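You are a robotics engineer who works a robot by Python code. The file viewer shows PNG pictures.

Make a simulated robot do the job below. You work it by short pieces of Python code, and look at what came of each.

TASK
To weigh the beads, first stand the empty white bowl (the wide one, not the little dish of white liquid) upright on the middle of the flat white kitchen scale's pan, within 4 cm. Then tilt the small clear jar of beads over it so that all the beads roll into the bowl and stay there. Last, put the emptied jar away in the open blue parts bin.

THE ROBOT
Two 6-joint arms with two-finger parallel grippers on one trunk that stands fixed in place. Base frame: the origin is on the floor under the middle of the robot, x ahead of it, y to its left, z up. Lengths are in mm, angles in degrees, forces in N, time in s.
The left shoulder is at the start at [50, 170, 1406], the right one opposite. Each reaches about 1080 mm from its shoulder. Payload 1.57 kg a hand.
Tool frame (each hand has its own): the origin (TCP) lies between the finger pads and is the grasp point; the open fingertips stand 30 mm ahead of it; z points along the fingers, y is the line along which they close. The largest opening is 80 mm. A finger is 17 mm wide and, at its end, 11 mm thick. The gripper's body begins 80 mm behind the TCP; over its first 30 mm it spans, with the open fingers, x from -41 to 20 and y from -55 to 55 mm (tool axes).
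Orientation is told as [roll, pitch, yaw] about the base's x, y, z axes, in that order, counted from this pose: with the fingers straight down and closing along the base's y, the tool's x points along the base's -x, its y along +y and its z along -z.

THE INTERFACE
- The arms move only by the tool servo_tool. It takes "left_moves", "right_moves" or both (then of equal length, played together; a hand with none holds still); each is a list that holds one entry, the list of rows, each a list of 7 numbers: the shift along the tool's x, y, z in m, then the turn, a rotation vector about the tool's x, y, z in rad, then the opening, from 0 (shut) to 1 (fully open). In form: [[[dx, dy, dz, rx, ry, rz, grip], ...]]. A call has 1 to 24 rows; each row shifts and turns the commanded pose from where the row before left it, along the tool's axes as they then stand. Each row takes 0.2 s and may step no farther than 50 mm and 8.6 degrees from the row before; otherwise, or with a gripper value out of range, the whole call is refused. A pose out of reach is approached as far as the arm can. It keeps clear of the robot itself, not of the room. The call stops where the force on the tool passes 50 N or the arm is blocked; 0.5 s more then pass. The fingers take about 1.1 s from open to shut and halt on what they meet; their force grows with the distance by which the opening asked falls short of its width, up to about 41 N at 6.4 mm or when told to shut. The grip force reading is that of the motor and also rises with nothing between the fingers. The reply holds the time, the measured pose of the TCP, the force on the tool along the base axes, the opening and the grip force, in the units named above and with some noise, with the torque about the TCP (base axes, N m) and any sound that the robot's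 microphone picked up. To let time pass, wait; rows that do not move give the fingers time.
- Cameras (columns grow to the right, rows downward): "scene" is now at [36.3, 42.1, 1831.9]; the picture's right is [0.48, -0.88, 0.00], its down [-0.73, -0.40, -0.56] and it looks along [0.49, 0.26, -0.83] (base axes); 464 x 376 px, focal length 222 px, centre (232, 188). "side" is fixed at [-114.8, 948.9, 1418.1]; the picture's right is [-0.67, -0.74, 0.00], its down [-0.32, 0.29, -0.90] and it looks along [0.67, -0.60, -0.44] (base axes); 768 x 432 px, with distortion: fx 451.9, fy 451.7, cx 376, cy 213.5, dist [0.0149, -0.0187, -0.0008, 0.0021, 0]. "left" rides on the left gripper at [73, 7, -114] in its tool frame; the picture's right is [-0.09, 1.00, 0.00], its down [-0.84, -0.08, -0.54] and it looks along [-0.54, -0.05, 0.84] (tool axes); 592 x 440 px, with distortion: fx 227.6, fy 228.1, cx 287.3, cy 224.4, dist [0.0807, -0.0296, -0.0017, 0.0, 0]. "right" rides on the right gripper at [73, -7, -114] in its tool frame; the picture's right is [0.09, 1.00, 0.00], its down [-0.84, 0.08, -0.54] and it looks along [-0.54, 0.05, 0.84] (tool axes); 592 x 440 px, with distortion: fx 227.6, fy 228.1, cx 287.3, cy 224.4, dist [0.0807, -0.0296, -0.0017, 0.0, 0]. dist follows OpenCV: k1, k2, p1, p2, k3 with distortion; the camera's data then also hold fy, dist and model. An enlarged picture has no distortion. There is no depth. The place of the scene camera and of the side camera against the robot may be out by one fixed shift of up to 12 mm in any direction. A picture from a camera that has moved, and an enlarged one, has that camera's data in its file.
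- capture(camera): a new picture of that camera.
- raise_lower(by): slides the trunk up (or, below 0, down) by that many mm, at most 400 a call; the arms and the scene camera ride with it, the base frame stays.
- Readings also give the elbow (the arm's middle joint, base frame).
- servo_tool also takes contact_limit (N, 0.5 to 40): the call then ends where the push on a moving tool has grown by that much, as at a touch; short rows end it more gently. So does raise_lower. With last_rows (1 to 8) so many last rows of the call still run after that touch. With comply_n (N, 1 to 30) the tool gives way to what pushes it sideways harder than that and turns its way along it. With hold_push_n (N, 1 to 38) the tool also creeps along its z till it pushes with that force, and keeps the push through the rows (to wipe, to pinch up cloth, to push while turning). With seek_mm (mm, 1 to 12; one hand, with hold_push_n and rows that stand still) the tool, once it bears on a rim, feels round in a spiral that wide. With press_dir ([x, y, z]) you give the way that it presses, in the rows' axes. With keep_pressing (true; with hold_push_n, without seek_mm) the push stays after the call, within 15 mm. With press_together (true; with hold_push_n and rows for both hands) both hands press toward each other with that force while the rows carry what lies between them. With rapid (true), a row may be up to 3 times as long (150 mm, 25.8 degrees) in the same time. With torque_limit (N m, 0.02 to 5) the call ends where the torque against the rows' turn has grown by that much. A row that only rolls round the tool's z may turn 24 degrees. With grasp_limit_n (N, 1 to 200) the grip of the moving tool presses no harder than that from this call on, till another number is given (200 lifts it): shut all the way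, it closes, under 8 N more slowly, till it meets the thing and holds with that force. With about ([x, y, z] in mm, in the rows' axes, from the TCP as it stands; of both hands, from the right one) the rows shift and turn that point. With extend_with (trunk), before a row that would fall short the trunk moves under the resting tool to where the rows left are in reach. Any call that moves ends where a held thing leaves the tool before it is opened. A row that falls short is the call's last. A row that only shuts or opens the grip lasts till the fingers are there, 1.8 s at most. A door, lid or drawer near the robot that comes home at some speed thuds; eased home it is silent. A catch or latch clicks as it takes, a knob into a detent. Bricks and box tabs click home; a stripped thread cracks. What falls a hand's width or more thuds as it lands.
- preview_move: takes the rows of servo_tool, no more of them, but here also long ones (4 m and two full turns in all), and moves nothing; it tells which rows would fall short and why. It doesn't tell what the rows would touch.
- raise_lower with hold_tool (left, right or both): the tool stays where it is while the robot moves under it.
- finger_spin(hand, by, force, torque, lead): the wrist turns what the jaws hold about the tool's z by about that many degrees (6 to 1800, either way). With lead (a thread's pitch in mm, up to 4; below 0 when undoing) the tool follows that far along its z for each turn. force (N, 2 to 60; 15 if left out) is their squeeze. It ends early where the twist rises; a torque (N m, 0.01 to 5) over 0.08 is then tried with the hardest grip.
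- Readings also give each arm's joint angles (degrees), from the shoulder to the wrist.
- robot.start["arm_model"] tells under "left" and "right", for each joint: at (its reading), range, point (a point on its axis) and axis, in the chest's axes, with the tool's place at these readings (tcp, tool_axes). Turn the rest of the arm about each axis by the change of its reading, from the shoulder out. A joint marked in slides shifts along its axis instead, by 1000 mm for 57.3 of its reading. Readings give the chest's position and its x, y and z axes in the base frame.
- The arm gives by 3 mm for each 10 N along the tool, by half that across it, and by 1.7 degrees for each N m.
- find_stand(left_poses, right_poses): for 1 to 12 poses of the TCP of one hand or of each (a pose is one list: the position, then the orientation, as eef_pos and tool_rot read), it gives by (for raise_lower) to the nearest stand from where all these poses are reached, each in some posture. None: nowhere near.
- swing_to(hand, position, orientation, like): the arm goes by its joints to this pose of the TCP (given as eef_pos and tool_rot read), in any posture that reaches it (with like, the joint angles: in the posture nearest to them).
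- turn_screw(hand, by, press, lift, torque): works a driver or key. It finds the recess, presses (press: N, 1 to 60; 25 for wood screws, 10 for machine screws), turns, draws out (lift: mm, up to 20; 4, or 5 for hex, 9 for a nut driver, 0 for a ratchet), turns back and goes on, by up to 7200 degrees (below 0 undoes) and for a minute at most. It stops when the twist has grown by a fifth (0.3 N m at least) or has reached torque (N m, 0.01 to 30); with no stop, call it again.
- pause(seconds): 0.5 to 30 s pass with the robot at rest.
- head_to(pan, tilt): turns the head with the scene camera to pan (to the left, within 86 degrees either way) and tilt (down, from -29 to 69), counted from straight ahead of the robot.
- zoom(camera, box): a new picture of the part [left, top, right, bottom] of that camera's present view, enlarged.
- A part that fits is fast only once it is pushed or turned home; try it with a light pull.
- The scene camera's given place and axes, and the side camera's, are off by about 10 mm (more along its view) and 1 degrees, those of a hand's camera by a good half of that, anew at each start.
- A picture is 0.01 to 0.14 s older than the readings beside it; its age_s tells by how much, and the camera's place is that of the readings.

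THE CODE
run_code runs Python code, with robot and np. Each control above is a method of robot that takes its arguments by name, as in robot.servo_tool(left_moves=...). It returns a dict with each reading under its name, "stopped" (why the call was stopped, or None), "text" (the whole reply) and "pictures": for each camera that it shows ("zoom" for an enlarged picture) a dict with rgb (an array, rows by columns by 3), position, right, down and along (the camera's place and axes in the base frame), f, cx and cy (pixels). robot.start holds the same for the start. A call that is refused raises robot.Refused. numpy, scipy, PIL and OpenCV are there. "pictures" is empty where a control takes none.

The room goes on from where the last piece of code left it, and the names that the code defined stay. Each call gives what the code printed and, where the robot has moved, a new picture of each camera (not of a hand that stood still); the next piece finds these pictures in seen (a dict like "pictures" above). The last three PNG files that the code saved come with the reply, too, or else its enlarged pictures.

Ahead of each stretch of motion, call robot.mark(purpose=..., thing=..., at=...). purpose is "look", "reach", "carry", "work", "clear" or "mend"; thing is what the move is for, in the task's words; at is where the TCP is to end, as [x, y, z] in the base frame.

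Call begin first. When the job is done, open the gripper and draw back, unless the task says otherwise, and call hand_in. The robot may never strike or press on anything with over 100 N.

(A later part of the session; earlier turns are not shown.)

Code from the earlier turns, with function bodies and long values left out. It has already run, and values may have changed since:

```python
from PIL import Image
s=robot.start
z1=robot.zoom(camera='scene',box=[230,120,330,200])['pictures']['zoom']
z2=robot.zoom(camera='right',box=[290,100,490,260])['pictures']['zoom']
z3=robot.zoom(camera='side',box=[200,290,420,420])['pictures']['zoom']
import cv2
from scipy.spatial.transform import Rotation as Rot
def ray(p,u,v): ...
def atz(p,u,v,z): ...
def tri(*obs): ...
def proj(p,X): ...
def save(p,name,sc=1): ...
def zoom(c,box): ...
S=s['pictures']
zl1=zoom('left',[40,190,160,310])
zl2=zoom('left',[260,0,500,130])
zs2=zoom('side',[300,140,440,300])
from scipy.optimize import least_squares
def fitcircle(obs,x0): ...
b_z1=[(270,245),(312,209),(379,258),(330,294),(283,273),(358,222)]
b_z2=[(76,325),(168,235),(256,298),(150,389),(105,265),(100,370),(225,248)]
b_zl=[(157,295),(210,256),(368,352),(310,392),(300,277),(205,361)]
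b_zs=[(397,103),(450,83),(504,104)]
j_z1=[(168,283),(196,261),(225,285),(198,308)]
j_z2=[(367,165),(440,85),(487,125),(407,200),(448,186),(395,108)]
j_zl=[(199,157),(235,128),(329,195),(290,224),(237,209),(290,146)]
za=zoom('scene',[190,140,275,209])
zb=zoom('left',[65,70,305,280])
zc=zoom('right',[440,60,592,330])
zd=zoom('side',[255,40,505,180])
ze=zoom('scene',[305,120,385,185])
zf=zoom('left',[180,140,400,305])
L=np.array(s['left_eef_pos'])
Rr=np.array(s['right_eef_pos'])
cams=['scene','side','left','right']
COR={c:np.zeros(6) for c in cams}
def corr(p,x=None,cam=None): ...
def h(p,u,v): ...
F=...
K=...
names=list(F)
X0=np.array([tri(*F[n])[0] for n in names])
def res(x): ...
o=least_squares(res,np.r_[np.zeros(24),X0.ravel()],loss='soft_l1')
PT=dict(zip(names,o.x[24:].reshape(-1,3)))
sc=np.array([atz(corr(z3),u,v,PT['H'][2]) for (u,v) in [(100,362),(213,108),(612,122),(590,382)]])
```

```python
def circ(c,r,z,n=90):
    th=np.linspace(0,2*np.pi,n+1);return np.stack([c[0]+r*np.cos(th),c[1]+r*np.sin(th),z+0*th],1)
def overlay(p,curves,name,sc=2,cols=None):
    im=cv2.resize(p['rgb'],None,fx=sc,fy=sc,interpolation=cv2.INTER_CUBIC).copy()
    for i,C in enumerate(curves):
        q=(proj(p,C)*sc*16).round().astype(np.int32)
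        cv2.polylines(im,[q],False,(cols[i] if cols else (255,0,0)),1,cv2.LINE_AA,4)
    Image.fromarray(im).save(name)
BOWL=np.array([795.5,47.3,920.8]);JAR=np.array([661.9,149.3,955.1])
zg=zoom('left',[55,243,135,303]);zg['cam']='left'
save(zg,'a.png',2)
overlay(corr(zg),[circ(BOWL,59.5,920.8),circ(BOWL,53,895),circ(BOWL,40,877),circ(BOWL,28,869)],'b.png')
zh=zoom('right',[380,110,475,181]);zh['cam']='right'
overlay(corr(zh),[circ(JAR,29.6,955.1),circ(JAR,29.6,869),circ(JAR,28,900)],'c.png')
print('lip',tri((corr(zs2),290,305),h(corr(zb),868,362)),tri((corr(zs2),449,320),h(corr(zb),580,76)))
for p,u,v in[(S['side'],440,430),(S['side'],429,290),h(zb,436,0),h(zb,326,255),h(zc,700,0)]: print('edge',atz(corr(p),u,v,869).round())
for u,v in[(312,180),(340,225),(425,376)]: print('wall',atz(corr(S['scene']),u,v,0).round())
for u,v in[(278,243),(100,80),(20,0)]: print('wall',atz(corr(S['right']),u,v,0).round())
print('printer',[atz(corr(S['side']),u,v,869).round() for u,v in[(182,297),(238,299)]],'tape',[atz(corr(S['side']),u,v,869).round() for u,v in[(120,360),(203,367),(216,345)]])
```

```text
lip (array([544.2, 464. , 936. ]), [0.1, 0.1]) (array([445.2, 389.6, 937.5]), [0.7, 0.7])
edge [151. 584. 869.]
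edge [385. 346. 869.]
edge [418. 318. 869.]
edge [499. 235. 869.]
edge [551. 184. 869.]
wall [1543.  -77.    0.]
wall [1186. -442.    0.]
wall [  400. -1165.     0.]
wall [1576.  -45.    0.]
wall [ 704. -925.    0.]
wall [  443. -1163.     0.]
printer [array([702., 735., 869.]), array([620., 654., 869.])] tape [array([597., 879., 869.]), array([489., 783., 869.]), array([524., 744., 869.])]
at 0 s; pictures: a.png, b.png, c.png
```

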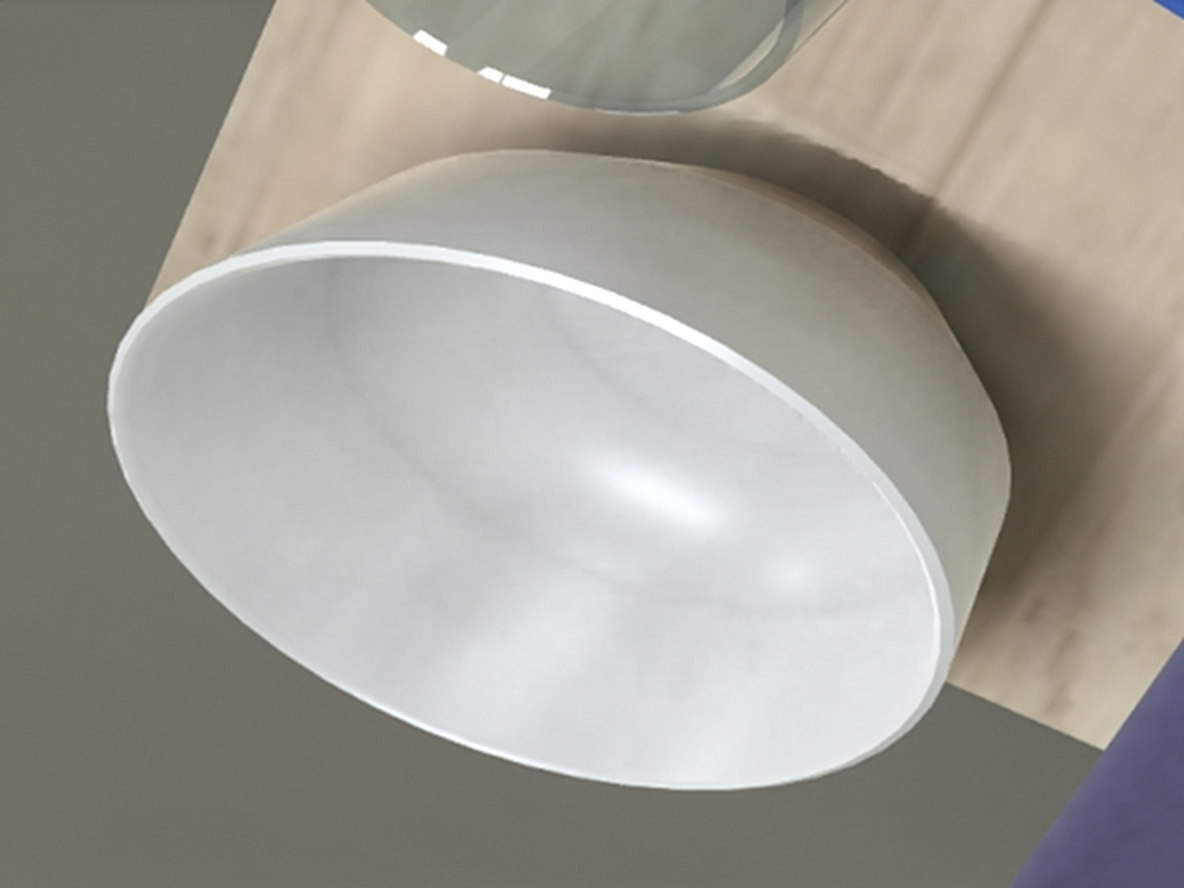

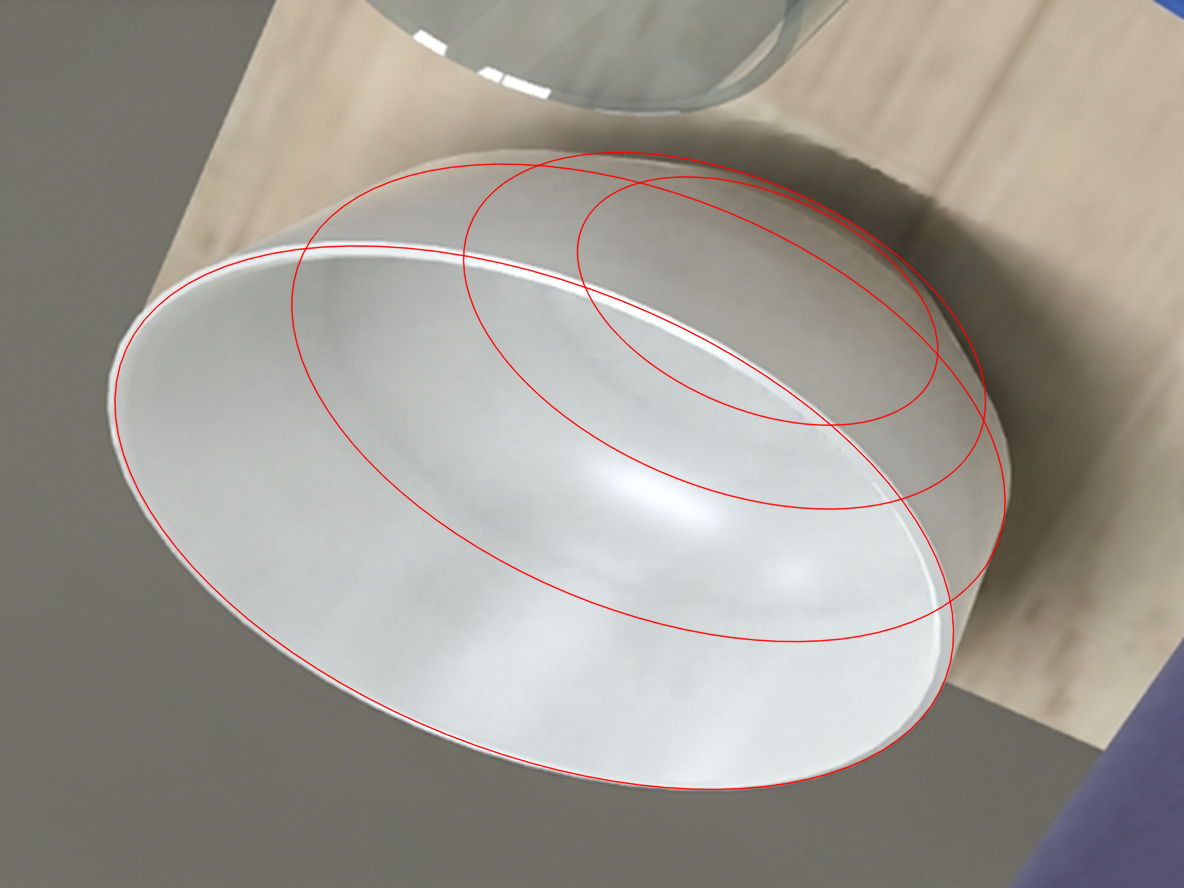

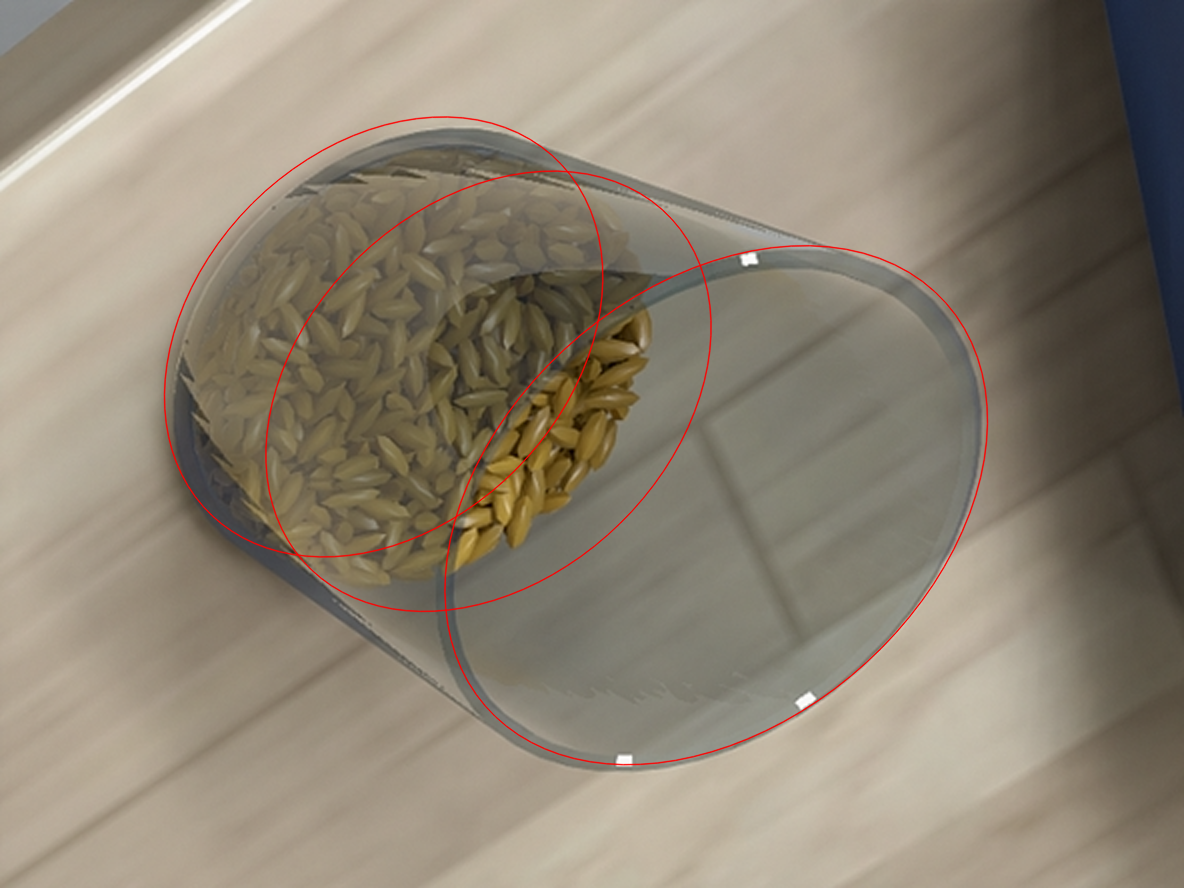

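```python
from scipy.spatial.transform import Slerp
R0=np.diag([-1.,1,-1]);LW=220.
SH={'left':np.array([50.6,169.8]),'right':np.array([50.6,-170.2])}
def rpy2R(r): return Rot.from_euler('xyz',r,degrees=True).as_matrix()@R0
def R2rpy(R): return Rot.from_matrix(R@R0).as_euler('xyz',degrees=True)
def Rz(a): return Rot.from_euler('z',a,degrees=True).as_matrix()
ST=dict(s)
def upd(r,show=True):
    global ST
    ST.update({k:v for k,v in r.items() if k!='pictures'})
    for c,p in r.get('pictures',{}).items(): p['cam']=c
    if show: print(r['text'])
    return r
def pose(hd='left'): return np.array(ST[hd+'_eef_pos'],float),rpy2R(ST[hd+'_tool_rot'])
def rows_of(poses,grips,hd='left'):
    p,R=pose(hd);rows=[]
    if np.isscalar(grips): grips=[grips]*len(poses)
    for (q,Q),g in zip(poses,grips):
        d=R.T@(q-p)/1000;w=Rot.from_matrix(R.T@Q).as_rotvec()
        rows.append([float(x) for x in (*d,*w,g)]);p,R=q,Q
    a=np.array(rows);print(hd,len(rows),'rows; max step',(np.linalg.norm(a[:,:3],axis=1).max()*1000).round(1),np.degrees(np.linalg.norm(a[:,3:6],axis=1).max()).round(1))
    return rows
def ease(n):
    t=np.arange(1,n+1)/n;return 0.5-0.5*np.cos(np.pi*t)
def line(xy,R1,n,hd='left'):
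    p,R=pose(hd);sl=Slerp([0,1],Rot.from_matrix([R,R1]));out=[]
    for t in ease(n):
        Q=sl(min(t,1)).as_matrix()
        out.append((np.r_[p[:2]+(np.array(xy[:2])-p[:2])*t,p[2]+LW*(Q[2,2]-R[2,2])],Q))
    return out
def ik(p,R):
    w=p-LW*R[:,2];d=w[:2]-SH['left'];j1=np.degrees(np.arctan2(d[1],d[0]));r=np.linalg.norm(d)
    M=Rz(-j1)@R;t=M[:,2]
    j6=-np.degrees(np.arccos(t[0]));j5=np.degrees(np.arctan2(-t[1],-t[2]))
    A=Rot.from_rotvec(np.radians(j5)*np.array([-1,0,0])).as_matrix()@Rot.from_rotvec(np.radians(j6+90)*np.array([0,-1,0])).as_matrix()
    B=A.T@M@R0;j7=np.degrees(np.arctan2(B[1,0],B[0,0]))
    return np.array([j1,r,j5,j6,j7,w[2]]).round(1)
print(ik(*pose()))
BOWL=np.array([795.3,47.5,920.8])
def bowl_grasp(c,zrim,yaw,tilt=13):
    R=rpy2R([-tilt,0,yaw]);n=Rz(yaw)@[0,1,0]
    rim=np.r_[c[:2],zrim]+58.5*n
    return rim-5*R[:,2],R
pg,Rg=bowl_grasp(BOWL,920.8,0);print(pg,Rg.round(2),ik(pg,Rg))
n=12
lr=rows_of(line(pg,Rg,n+6),np.linspace(1,0.5,n+6))
rp=line([480,-270],rpy2R([0,0,-13]),n,'right');rp+=[rp[-1]]*6
rr=rows_of(rp,1.0,'right')
print(robot.preview_move(left_moves=[lr],right_moves=[rr])['text'])
```

```text
[ 3.7300e+01  5.7800e+02  1.0000e-01 -8.9900e+01 -3.7200e+01  1.4044e+03]
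[795.3        107.12475527 925.67185032] [[-1.    0.    0.  ]
 [ 0.    0.97 -0.22]
 [ 0.   -0.22 -0.97]] [-1.000e+00  7.448e+02  1.300e+01 -8.980e+01  1.000e+00  1.140e+03]
left 18 rows; max step 43.5 1.1
right 18 rows; max step 34.9 1.7
every row is in reach
at 0 s; pictures: scene, side
```

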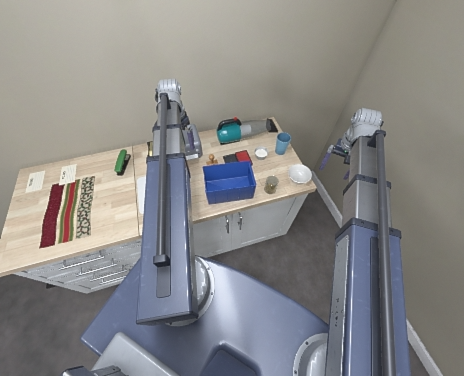

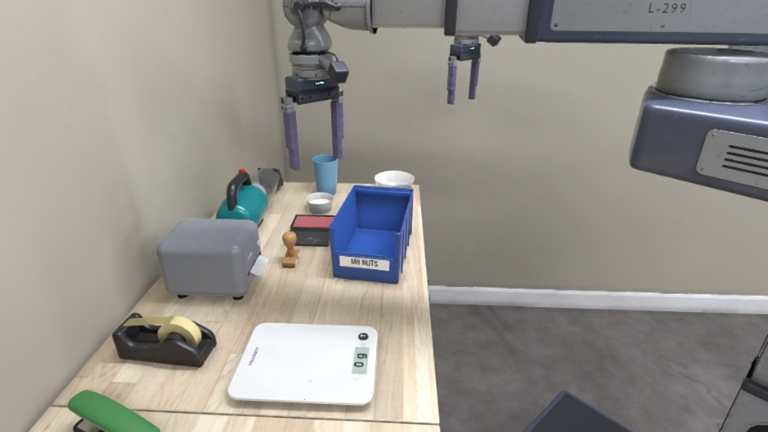

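```python
robot.mark(purpose='reach',thing='empty white bowl',at=[round(float(x),1) for x in pg])
r=upd(robot.servo_tool(left_moves=[lr],right_moves=[rr]))
zi=zoom('left',[170,130,370,280]);zi['cam']='left'
r=upd(robot.raise_lower(by=float(pg[2]+55-pose()[0][2])))
zj=zoom('left',[90,90,390,315]);zj['cam']='left'
overlay(corr(zi),[circ(BOWL,59.7,920.8),circ(JAR,29.6,955.1)],'a.png')
overlay(corr(zj),[circ(BOWL,59.7,920.8),circ(JAR,29.6,955.1)],'b.png')
```

```text
clock: 4.5
left_eef_pos: [794.7, 105.8, 1190.2]
left_tool_rot: [-13.0, 0.0, 0.1]
left_force: [-0.2, -0.4, -0.1]
left_moment: [0.0, -0.04, 0.0]
left_gripper_width: 39.1
left_grip_force: 0.1
left_joint angles: [-1.2, 0.0, 9.9, 9.9, 13.0, -89.7, 1.2]
left_elbow: [695.1, 156.1, 1408.4]
right_eef_pos: [479.9, -271.7, 1184.9]
right_tool_rot: [0.4, 0.0, -12.8]
right_force: [-0.6, -0.1, 0.2]
right_moment: [0.0, 0.01, -0.02]
right_gripper_width: 79.9
right_grip_force: 0.0
right_joint angles: [13.4, 0.0, 0.6, 1.7, 0.3, -89.9, -0.6]
right_elbow: [379.1, -248.8, 1407.5]
left joints allow a turn about the tool's z of: [170.0, -170.0]
right joints allow a turn about the tool's z of: [170.0, -170.0]
trunk travel left (down, up): [-911.0, 59.0]
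chest position: [0.3, -0.7, 1404.9]
chest axes: [[1.0, 0.0, -0.0005], [0.0, 1.0, 0.0002], [0.0005, -0.0002, 1.0]]
head pan, tilt: [28.5, 56.2]
clock: 7.5
left_eef_pos: [794.0, 103.6, 981.8]
left_tool_rot: [-13.0, 0.0, 0.1]
left_force: [0.2, 0.3, 0.5]
left_moment: [-0.04, -0.03, 0.0]
left_gripper_width: 39.1
left_grip_force: 0.0
left_joint angles: [-1.2, 0.0, 9.8, 9.8, 13.0, -89.7, 1.2]
left_elbow: [693.0, 156.0, 1196.0]
right_eef_pos: [480.8, -270.1, 975.5]
right_tool_rot: [0.4, 0.0, -12.8]
right_force: [0.0, 0.1, 0.1]
right_moment: [-0.02, -0.04, -0.04]
right_gripper_width: 79.9
right_grip_force: 0.2
right_joint angles: [13.4, 0.0, 0.6, 1.8, 0.3, -89.9, -0.7]
right_elbow: [382.8, -246.1, 1195.9]
trunk travel left (down, up): [-701.0, 269.0]
chest position: [-0.0, -0.4, 1197.2]
chest axes: [[1.0, 0.0, -0.0005], [0.0, 1.0, 0.0002], [0.0005, -0.0002, 1.0]]
head pan, tilt: [28.5, 56.2]
at 8 s; pictures: scene, right, left, side, a.png, b.png
```

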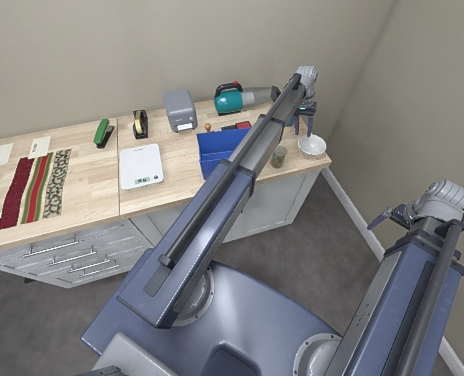

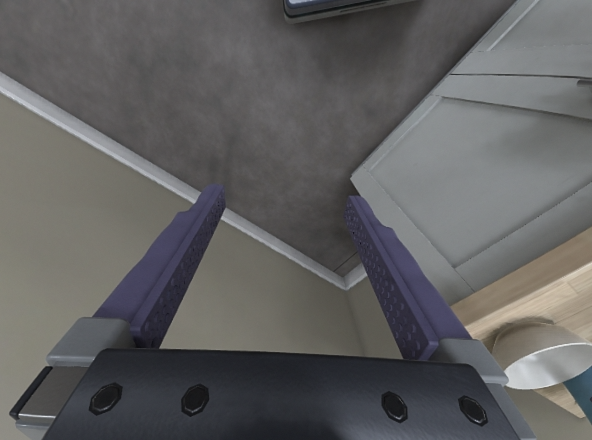

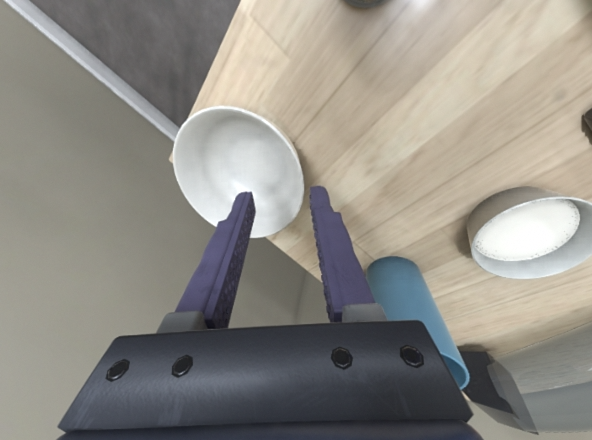

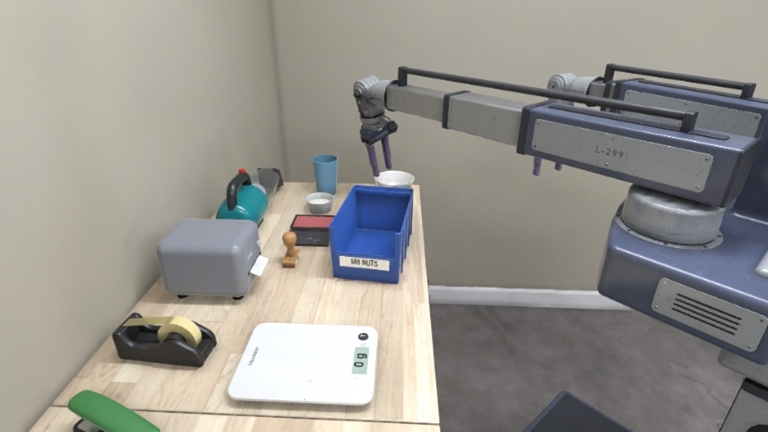

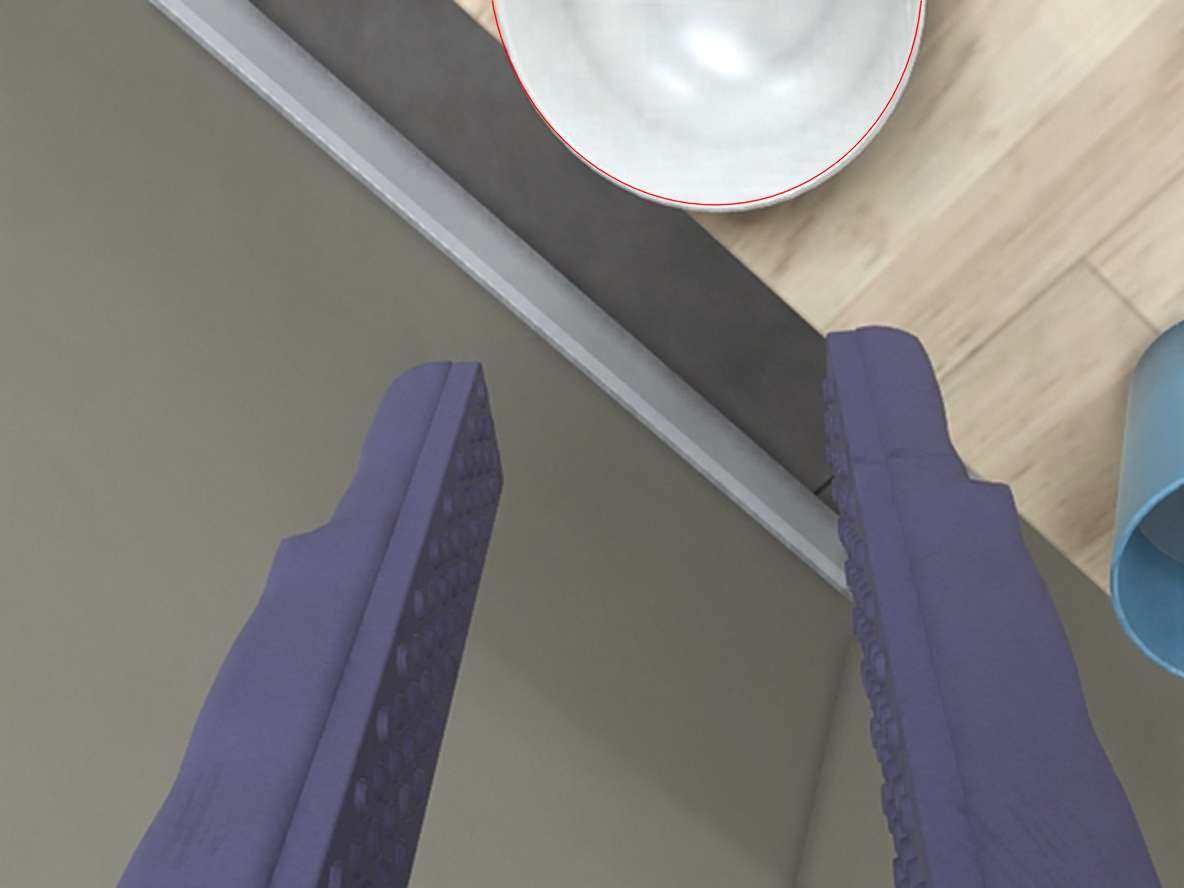

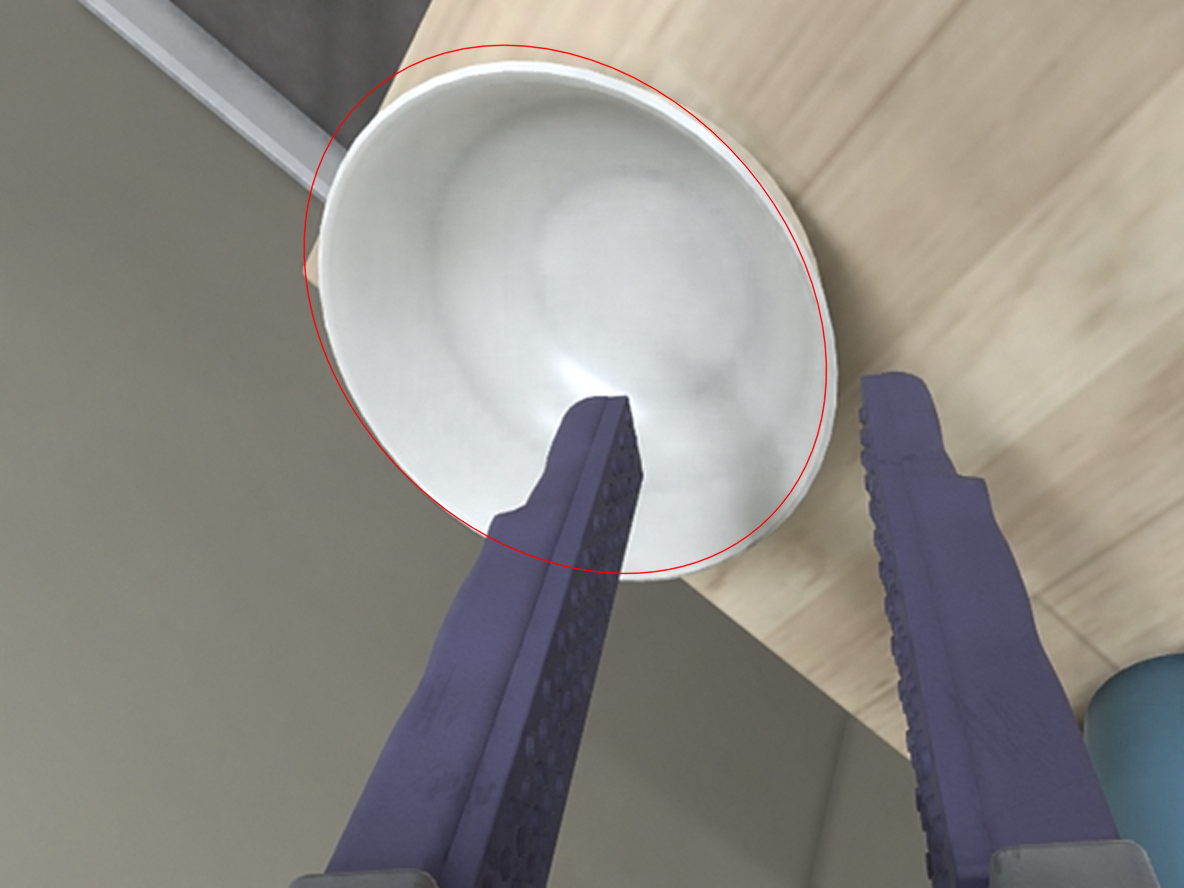

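```python
b_zj=[(u/2,v/2) for u,v in[(318,260),(345,152),(400,97),(520,61),(660,92),(770,190),(825,300),(838,380),(810,490),(745,552),(655,581),(470,528),(385,447),(335,355)]]
b_zi=[(u/2,v/2) for u,v in[(497,5),(530,100),(620,187),(722,211),(830,177),(900,95),(926,5)]]
print(fitcircle([(corr(zj),b_zj),(corr(zi),b_zi)],[795,47,920,59]))
print(fitcircle([(corr(zj),b_zj),(corr(zi),b_zi),(corr(zl1),b_zl),(corr(z2),b_z2),(corr(z1),b_z1)],[795,47,920,59]))
c=robot.capture(camera='left');print(c['text'])
P=[robot.capture(camera='left')['pictures']['left']['position'] for i in range(5)];print(P,zj['position'])
p,R=pose();print(p+R@[73,7,-114])
```

```text
(array([798.3,  48.7, 918.8,  60.1]), np.float64(0.57))
(array([797. ,  48.3, 920.2,  59.8]), np.float64(1.32))
taken
[array([ 721.7,  138. , 1091. ]), array([ 721.7,  138. , 1091. ]), array([ 721.7,  138. , 1091. ]), array([ 721.7,  138. , 1091. ]), array([ 721.7,  138. , 1091. ])] [ 721.7  138.  1091. ]
[ 720.94344908  135.93755223 1091.30353001]
at 8 s; pictures: none, as the robot has not moved
```

```python
BOWL=np.array([797.5,48.5,920.0])
pg,Rg=bowl_grasp(BOWL,920.0,0)
robot.mark(purpose='reach',thing='empty white bowl',at=[round(float(x),1) for x in pg])
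r=upd(robot.raise_lower(by=-56.5),False);print(r['stopped'],r['left_eef_pos'],r['left_force'])
p,R=pose();d=R.T@np.array([2.4,2.2,0])/1000/2
rows=[[*d,0,0,0,0.36],[*d,0,0,0,0.22],[0,0,0,0,0,0,0.0],[0,0,0,0,0,0,0.0]]
r=upd(robot.servo_tool(left_moves=[[[float(x) for x in q] for q in rows]],grasp_limit_n=30))
zk=zoom('left',[40,80,380,335]);zk['cam']='left'
overlay(corr(zk),[circ(BOWL,59.8,920.)],'a.png')
```

```text
None [794.2, 105.6, 924.2] [0.3, -0.6, 0.1]
clock: 11.1
left_eef_pos: [795.6, 108.1, 924.3]
left_tool_rot: [-13.7, -0.1, 0.0]
left_force: [0.8, 0.4, 5.3]
left_mean force: [-0.12, 0.2, 4.25]
left_moment: [-0.35, 0.0, 0.0]
left_gripper_width: 4.0
left_grip_force: 24.9
left_joint angles: [-0.8, 0.0, 9.9, 9.9, 13.7, -89.7, 0.8]
left_elbow: [695.7, 160.7, 1141.2]
right_eef_pos: [480.9, -271.5, 919.1]
right_tool_rot: [0.4, 0.0, -12.8]
right_force: [0.7, 0.1, -0.3]
right_mean force: [0.0, 0.14, -0.14]
right_moment: [0.03, 0.01, -0.01]
right_gripper_width: 79.9
right_grip_force: 0.1
right_joint angles: [13.5, 0.0, 0.6, 1.8, 0.3, -89.9, -0.7]
right_elbow: [383.0, -250.2, 1141.7]
left joints allow a turn about the tool's z of: [170.0, -170.0]
trunk travel left (down, up): [-645.0, 325.0]
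chest position: [0.4, -0.4, 1138.4]
chest axes: [[1.0, 0.0, -0.0002], [0.0, 1.0, 0.0002], [0.0002, -0.0002, 1.0]]
head pan, tilt: [28.5, 56.2]
at 11 s; pictures: scene, right, left, side, a.png
```

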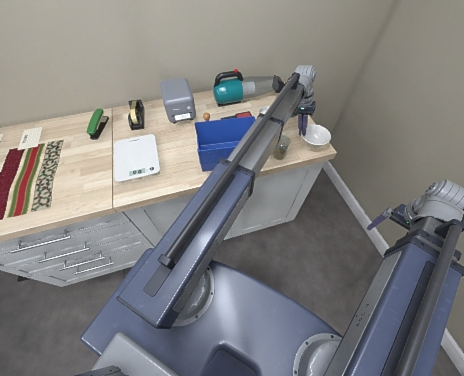

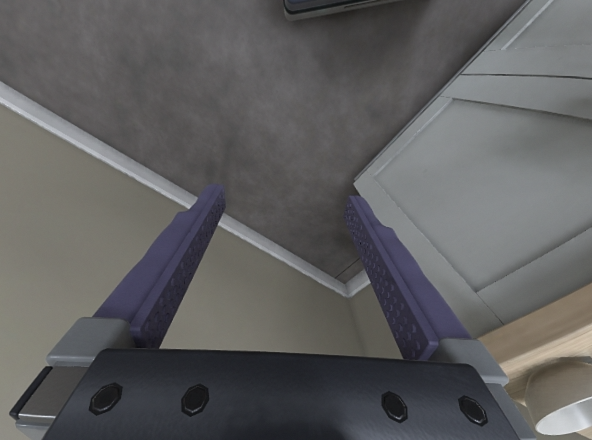

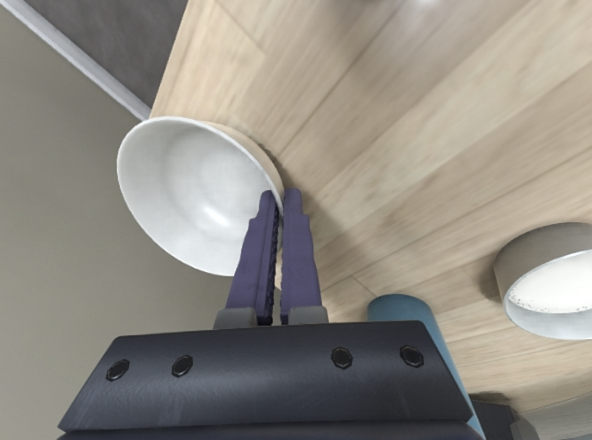

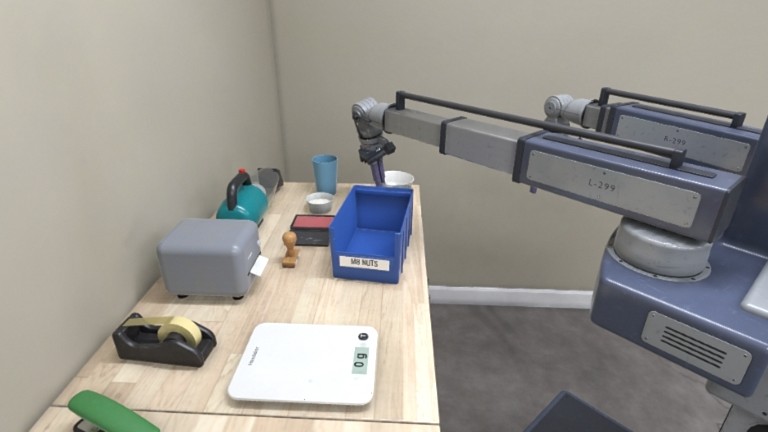

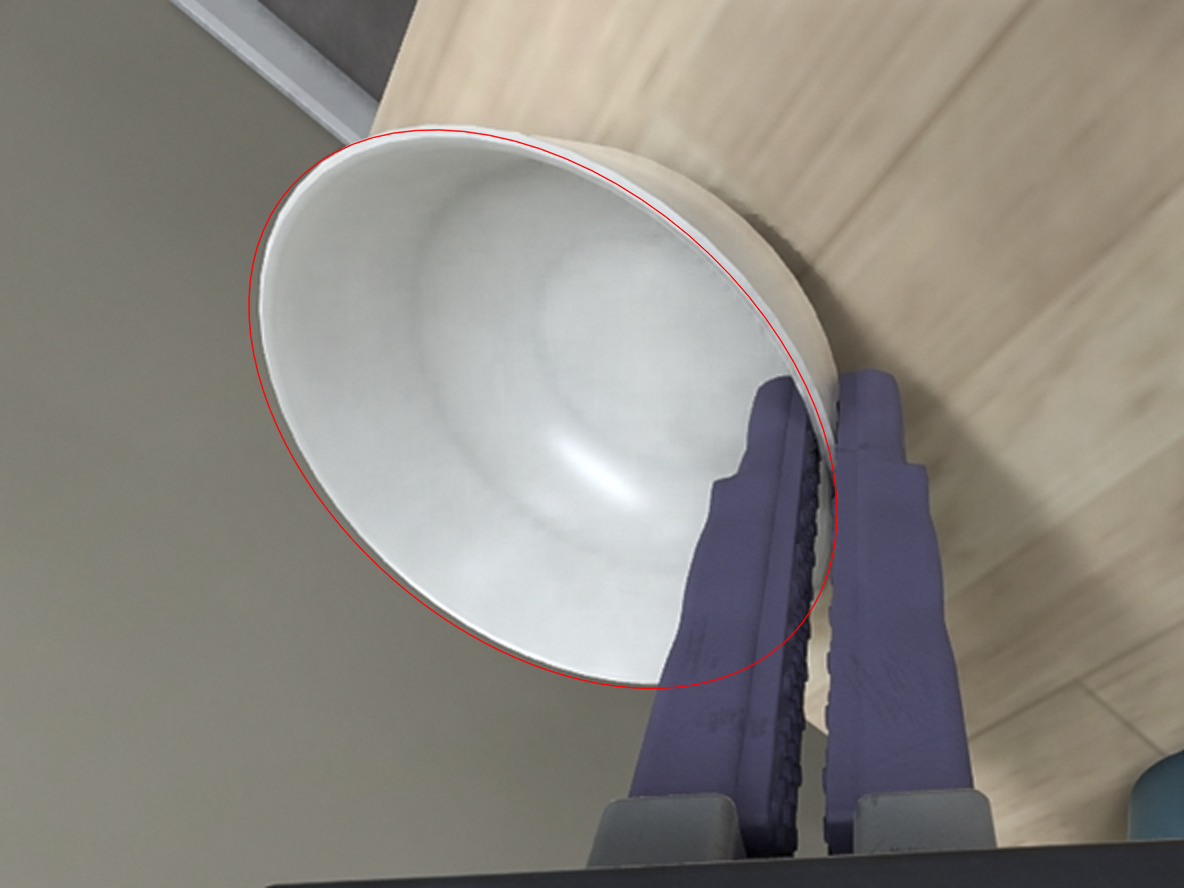

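```python
zsc=zoom('scene',[100,125,175,186]);zsc['cam']='scene';save(zsc,'b.png',2)
robot.mark(purpose='carry',thing='empty white bowl',at=[330,695,943])
r=upd(robot.raise_lower(by=165))
zk=zoom('left',[40,80,380,335]);zk['cam']='left'
overlay(corr(zk),[circ(BOWL,59.8,920.+165)],'a.png')
zm=zoom('side',[355,65,465,150]);zm['cam']='side'
overlay(corr(zm),[circ(BOWL,59.8,920.+165),circ(BOWL,28,869.+165)],'c.png')
```

```text
clock: 13.5
left_eef_pos: [796.4, 107.3, 1089.8]
left_tool_rot: [-12.9, 0.1, 0.1]
left_force: [0.0, -0.2, -0.3]
left_moment: [0.04, -0.01, -0.01]
left_gripper_width: 3.8
left_grip_force: 24.3
left_joint angles: [-1.0, 0.0, 9.9, 9.9, 12.9, -89.7, 1.0]
left_elbow: [695.0, 159.0, 1303.8]
right_eef_pos: [481.0, -271.3, 1085.0]
right_tool_rot: [0.3, 0.0, -12.8]
right_force: [-0.3, -0.5, -0.7]
right_moment: [0.01, 0.01, -0.04]
right_gripper_width: 79.9
right_grip_force: 0.0
right_joint angles: [13.4, 0.0, 0.6, 1.7, 0.2, -89.9, -0.6]
right_elbow: [377.8, -249.3, 1307.2]
trunk travel left (down, up): [-810.0, 160.0]
chest position: [1.0, 0.1, 1304.5]
chest axes: [[1.0, 0.0, -0.0007], [0.0, 1.0, 0.0002], [0.0007, -0.0002, 1.0]]
head pan, tilt: [28.5, 56.2]
at 14 s; pictures: scene, right, left, side, b.png, a.png, c.png
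```

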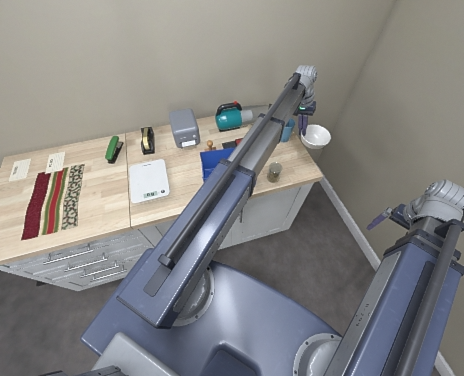

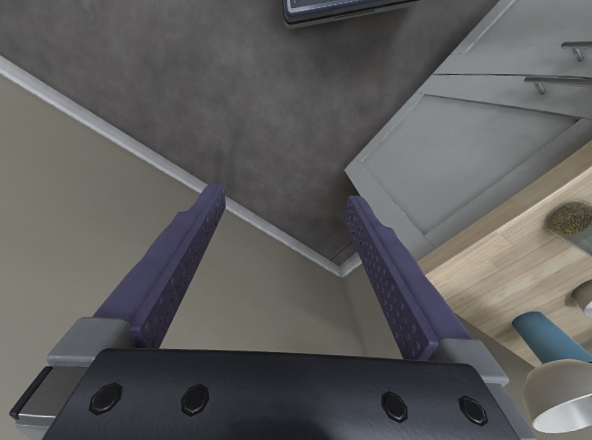

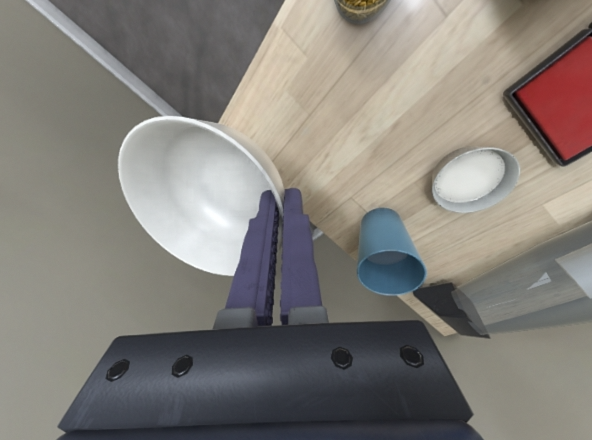

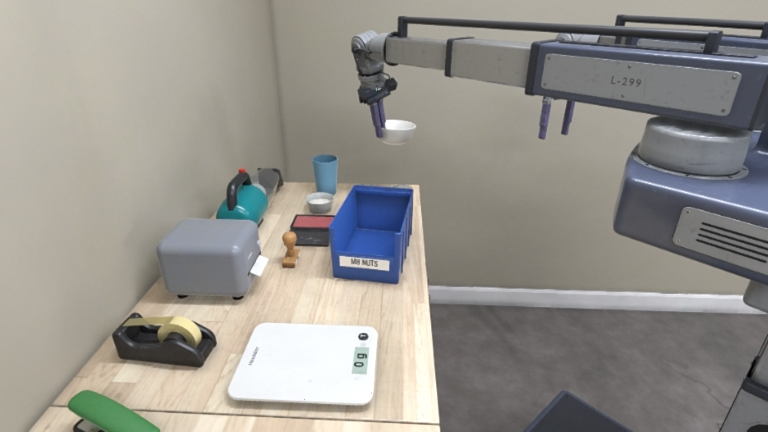

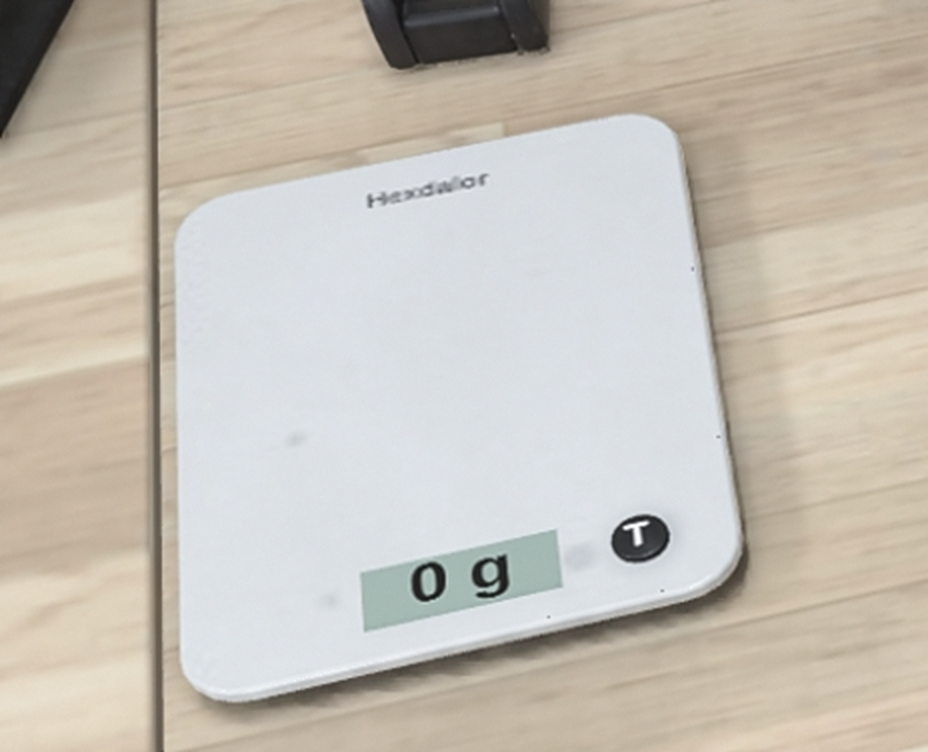

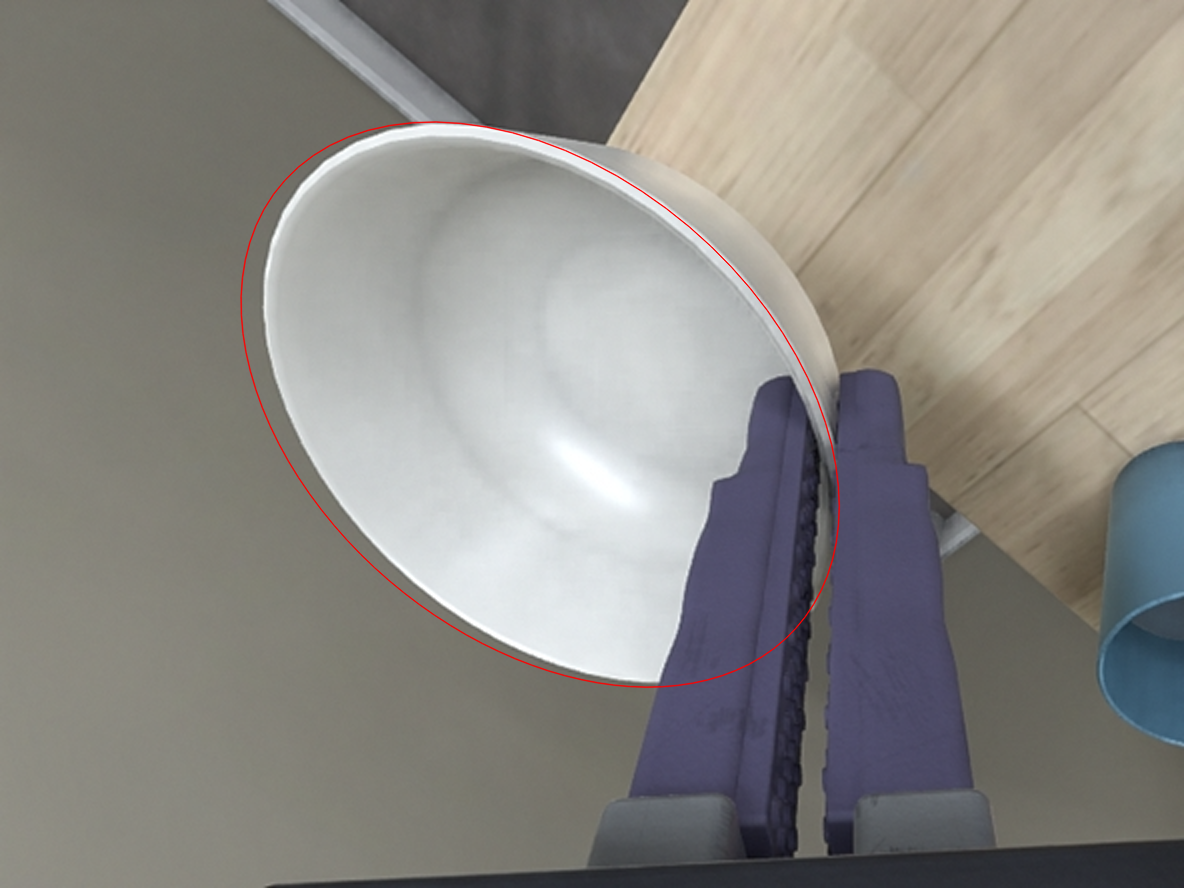

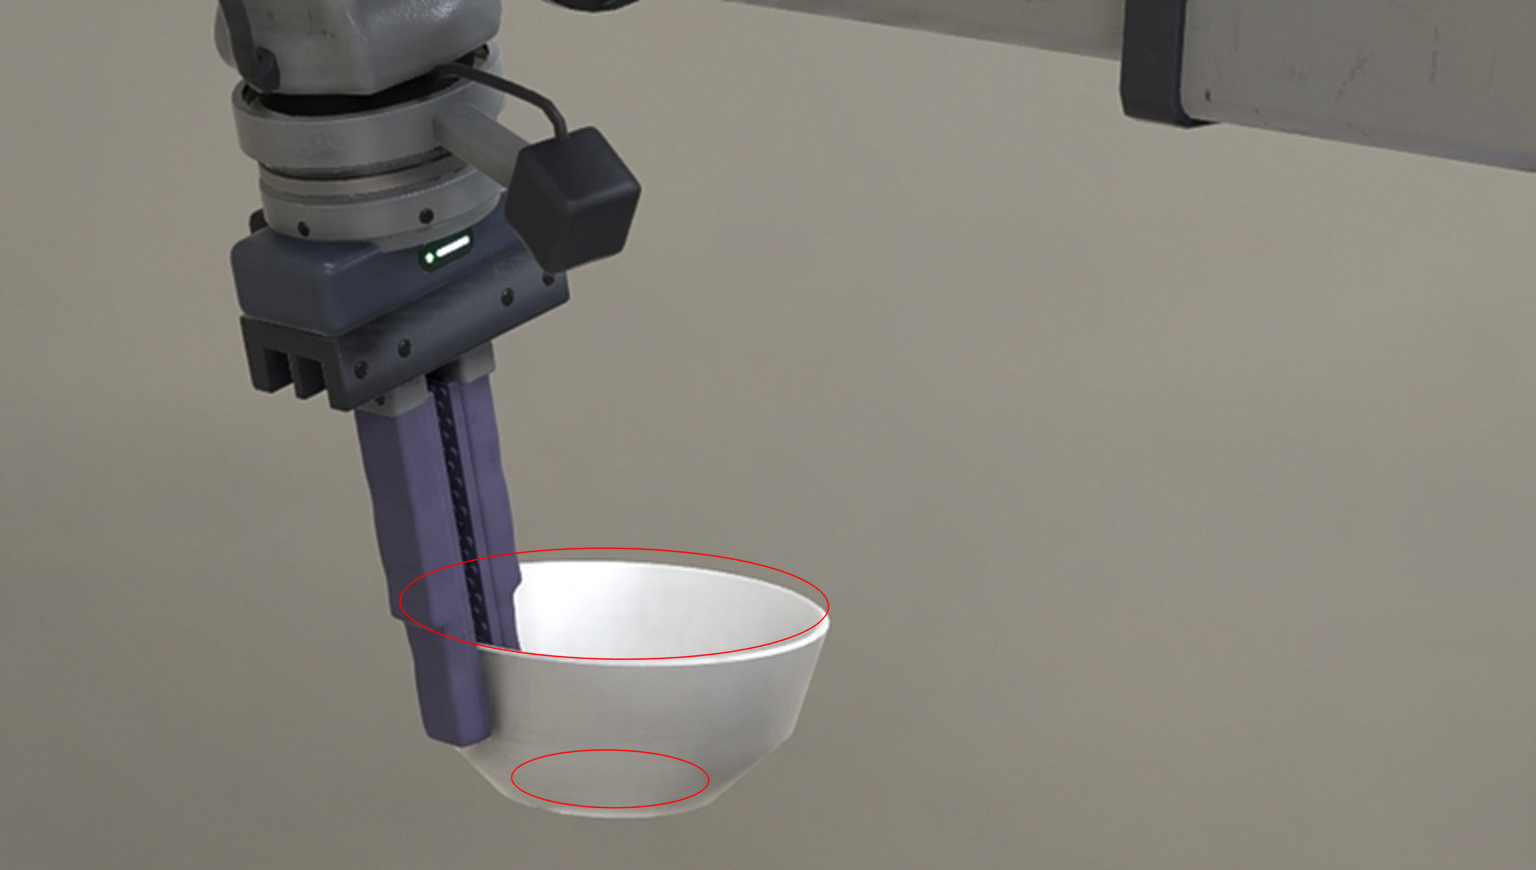

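```python
sc2=np.array([atz(corr(zsc),u/2,v/2,887.7) for u,v in[(173,206),(675,102),(749,578),(183,706)]]);print(sc2.round(),sc2.mean(0))
SC=(sc.mean(0)+sc2.mean(0))/2
TB=SC[:2]+10*np.array([.707,.707]);print(TB)
pp,Rp=bowl_grasp(TB,887.7+51,50,15.5);print(pp,ik(pp,Rp))
robot.mark(purpose='carry',thing='empty white bowl',at=[round(float(x),1) for x in pp])
def trap(n,a=0.25):
    t=(np.arange(n)+0.5)/n;v=np.minimum(1,np.minimum(t,1-t)/a);v=np.sin(v*np.pi/2);return np.cumsum(v)/v.sum()
ease=trap
lr=rows_of(line(pp,Rp,22),0.0)
pv=robot.preview_move(left_moves=[lr])['text'];print(pv)
if 'every row' in pv:
    r=upd(robot.servo_tool(left_moves=[lr]),False);print(r['stopped'],r['left_eef_pos'],r['left_tool_rot'],r['left_gripper_width'])
    if not r['stopped']:
        r=upd(robot.raise_lower(by=-(165-19-10)))
        zm=zoom('side',[200,250,420,420]);zm['cam']='side'
        overlay(corr(zm),[circ(TB,59.8,939+10),circ(TB,28,888+10)],'c.png')
```

```text
[[390. 789. 888.]
 [511. 670. 888.]
 [356. 516. 888.]
 [237. 636. 888.]] [373.34301345 652.93100271 887.7       ]
[379.24552206 659.96077239]
[333.40833977 698.42273514 943.51815227] [  67.2  614.3   14.8  -94.5  -16.6 1155.5]
left 22 rows; max step 41.7 2.8
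every row is in reach
stopped in row 16 (left hand): the held thing left the tool; the commanded pose is now the measured one [461.7, 539.0, 1092.1] [-15.1, -0.2, 35.8] 0.1
at 17 s; pictures: scene, left, side
```

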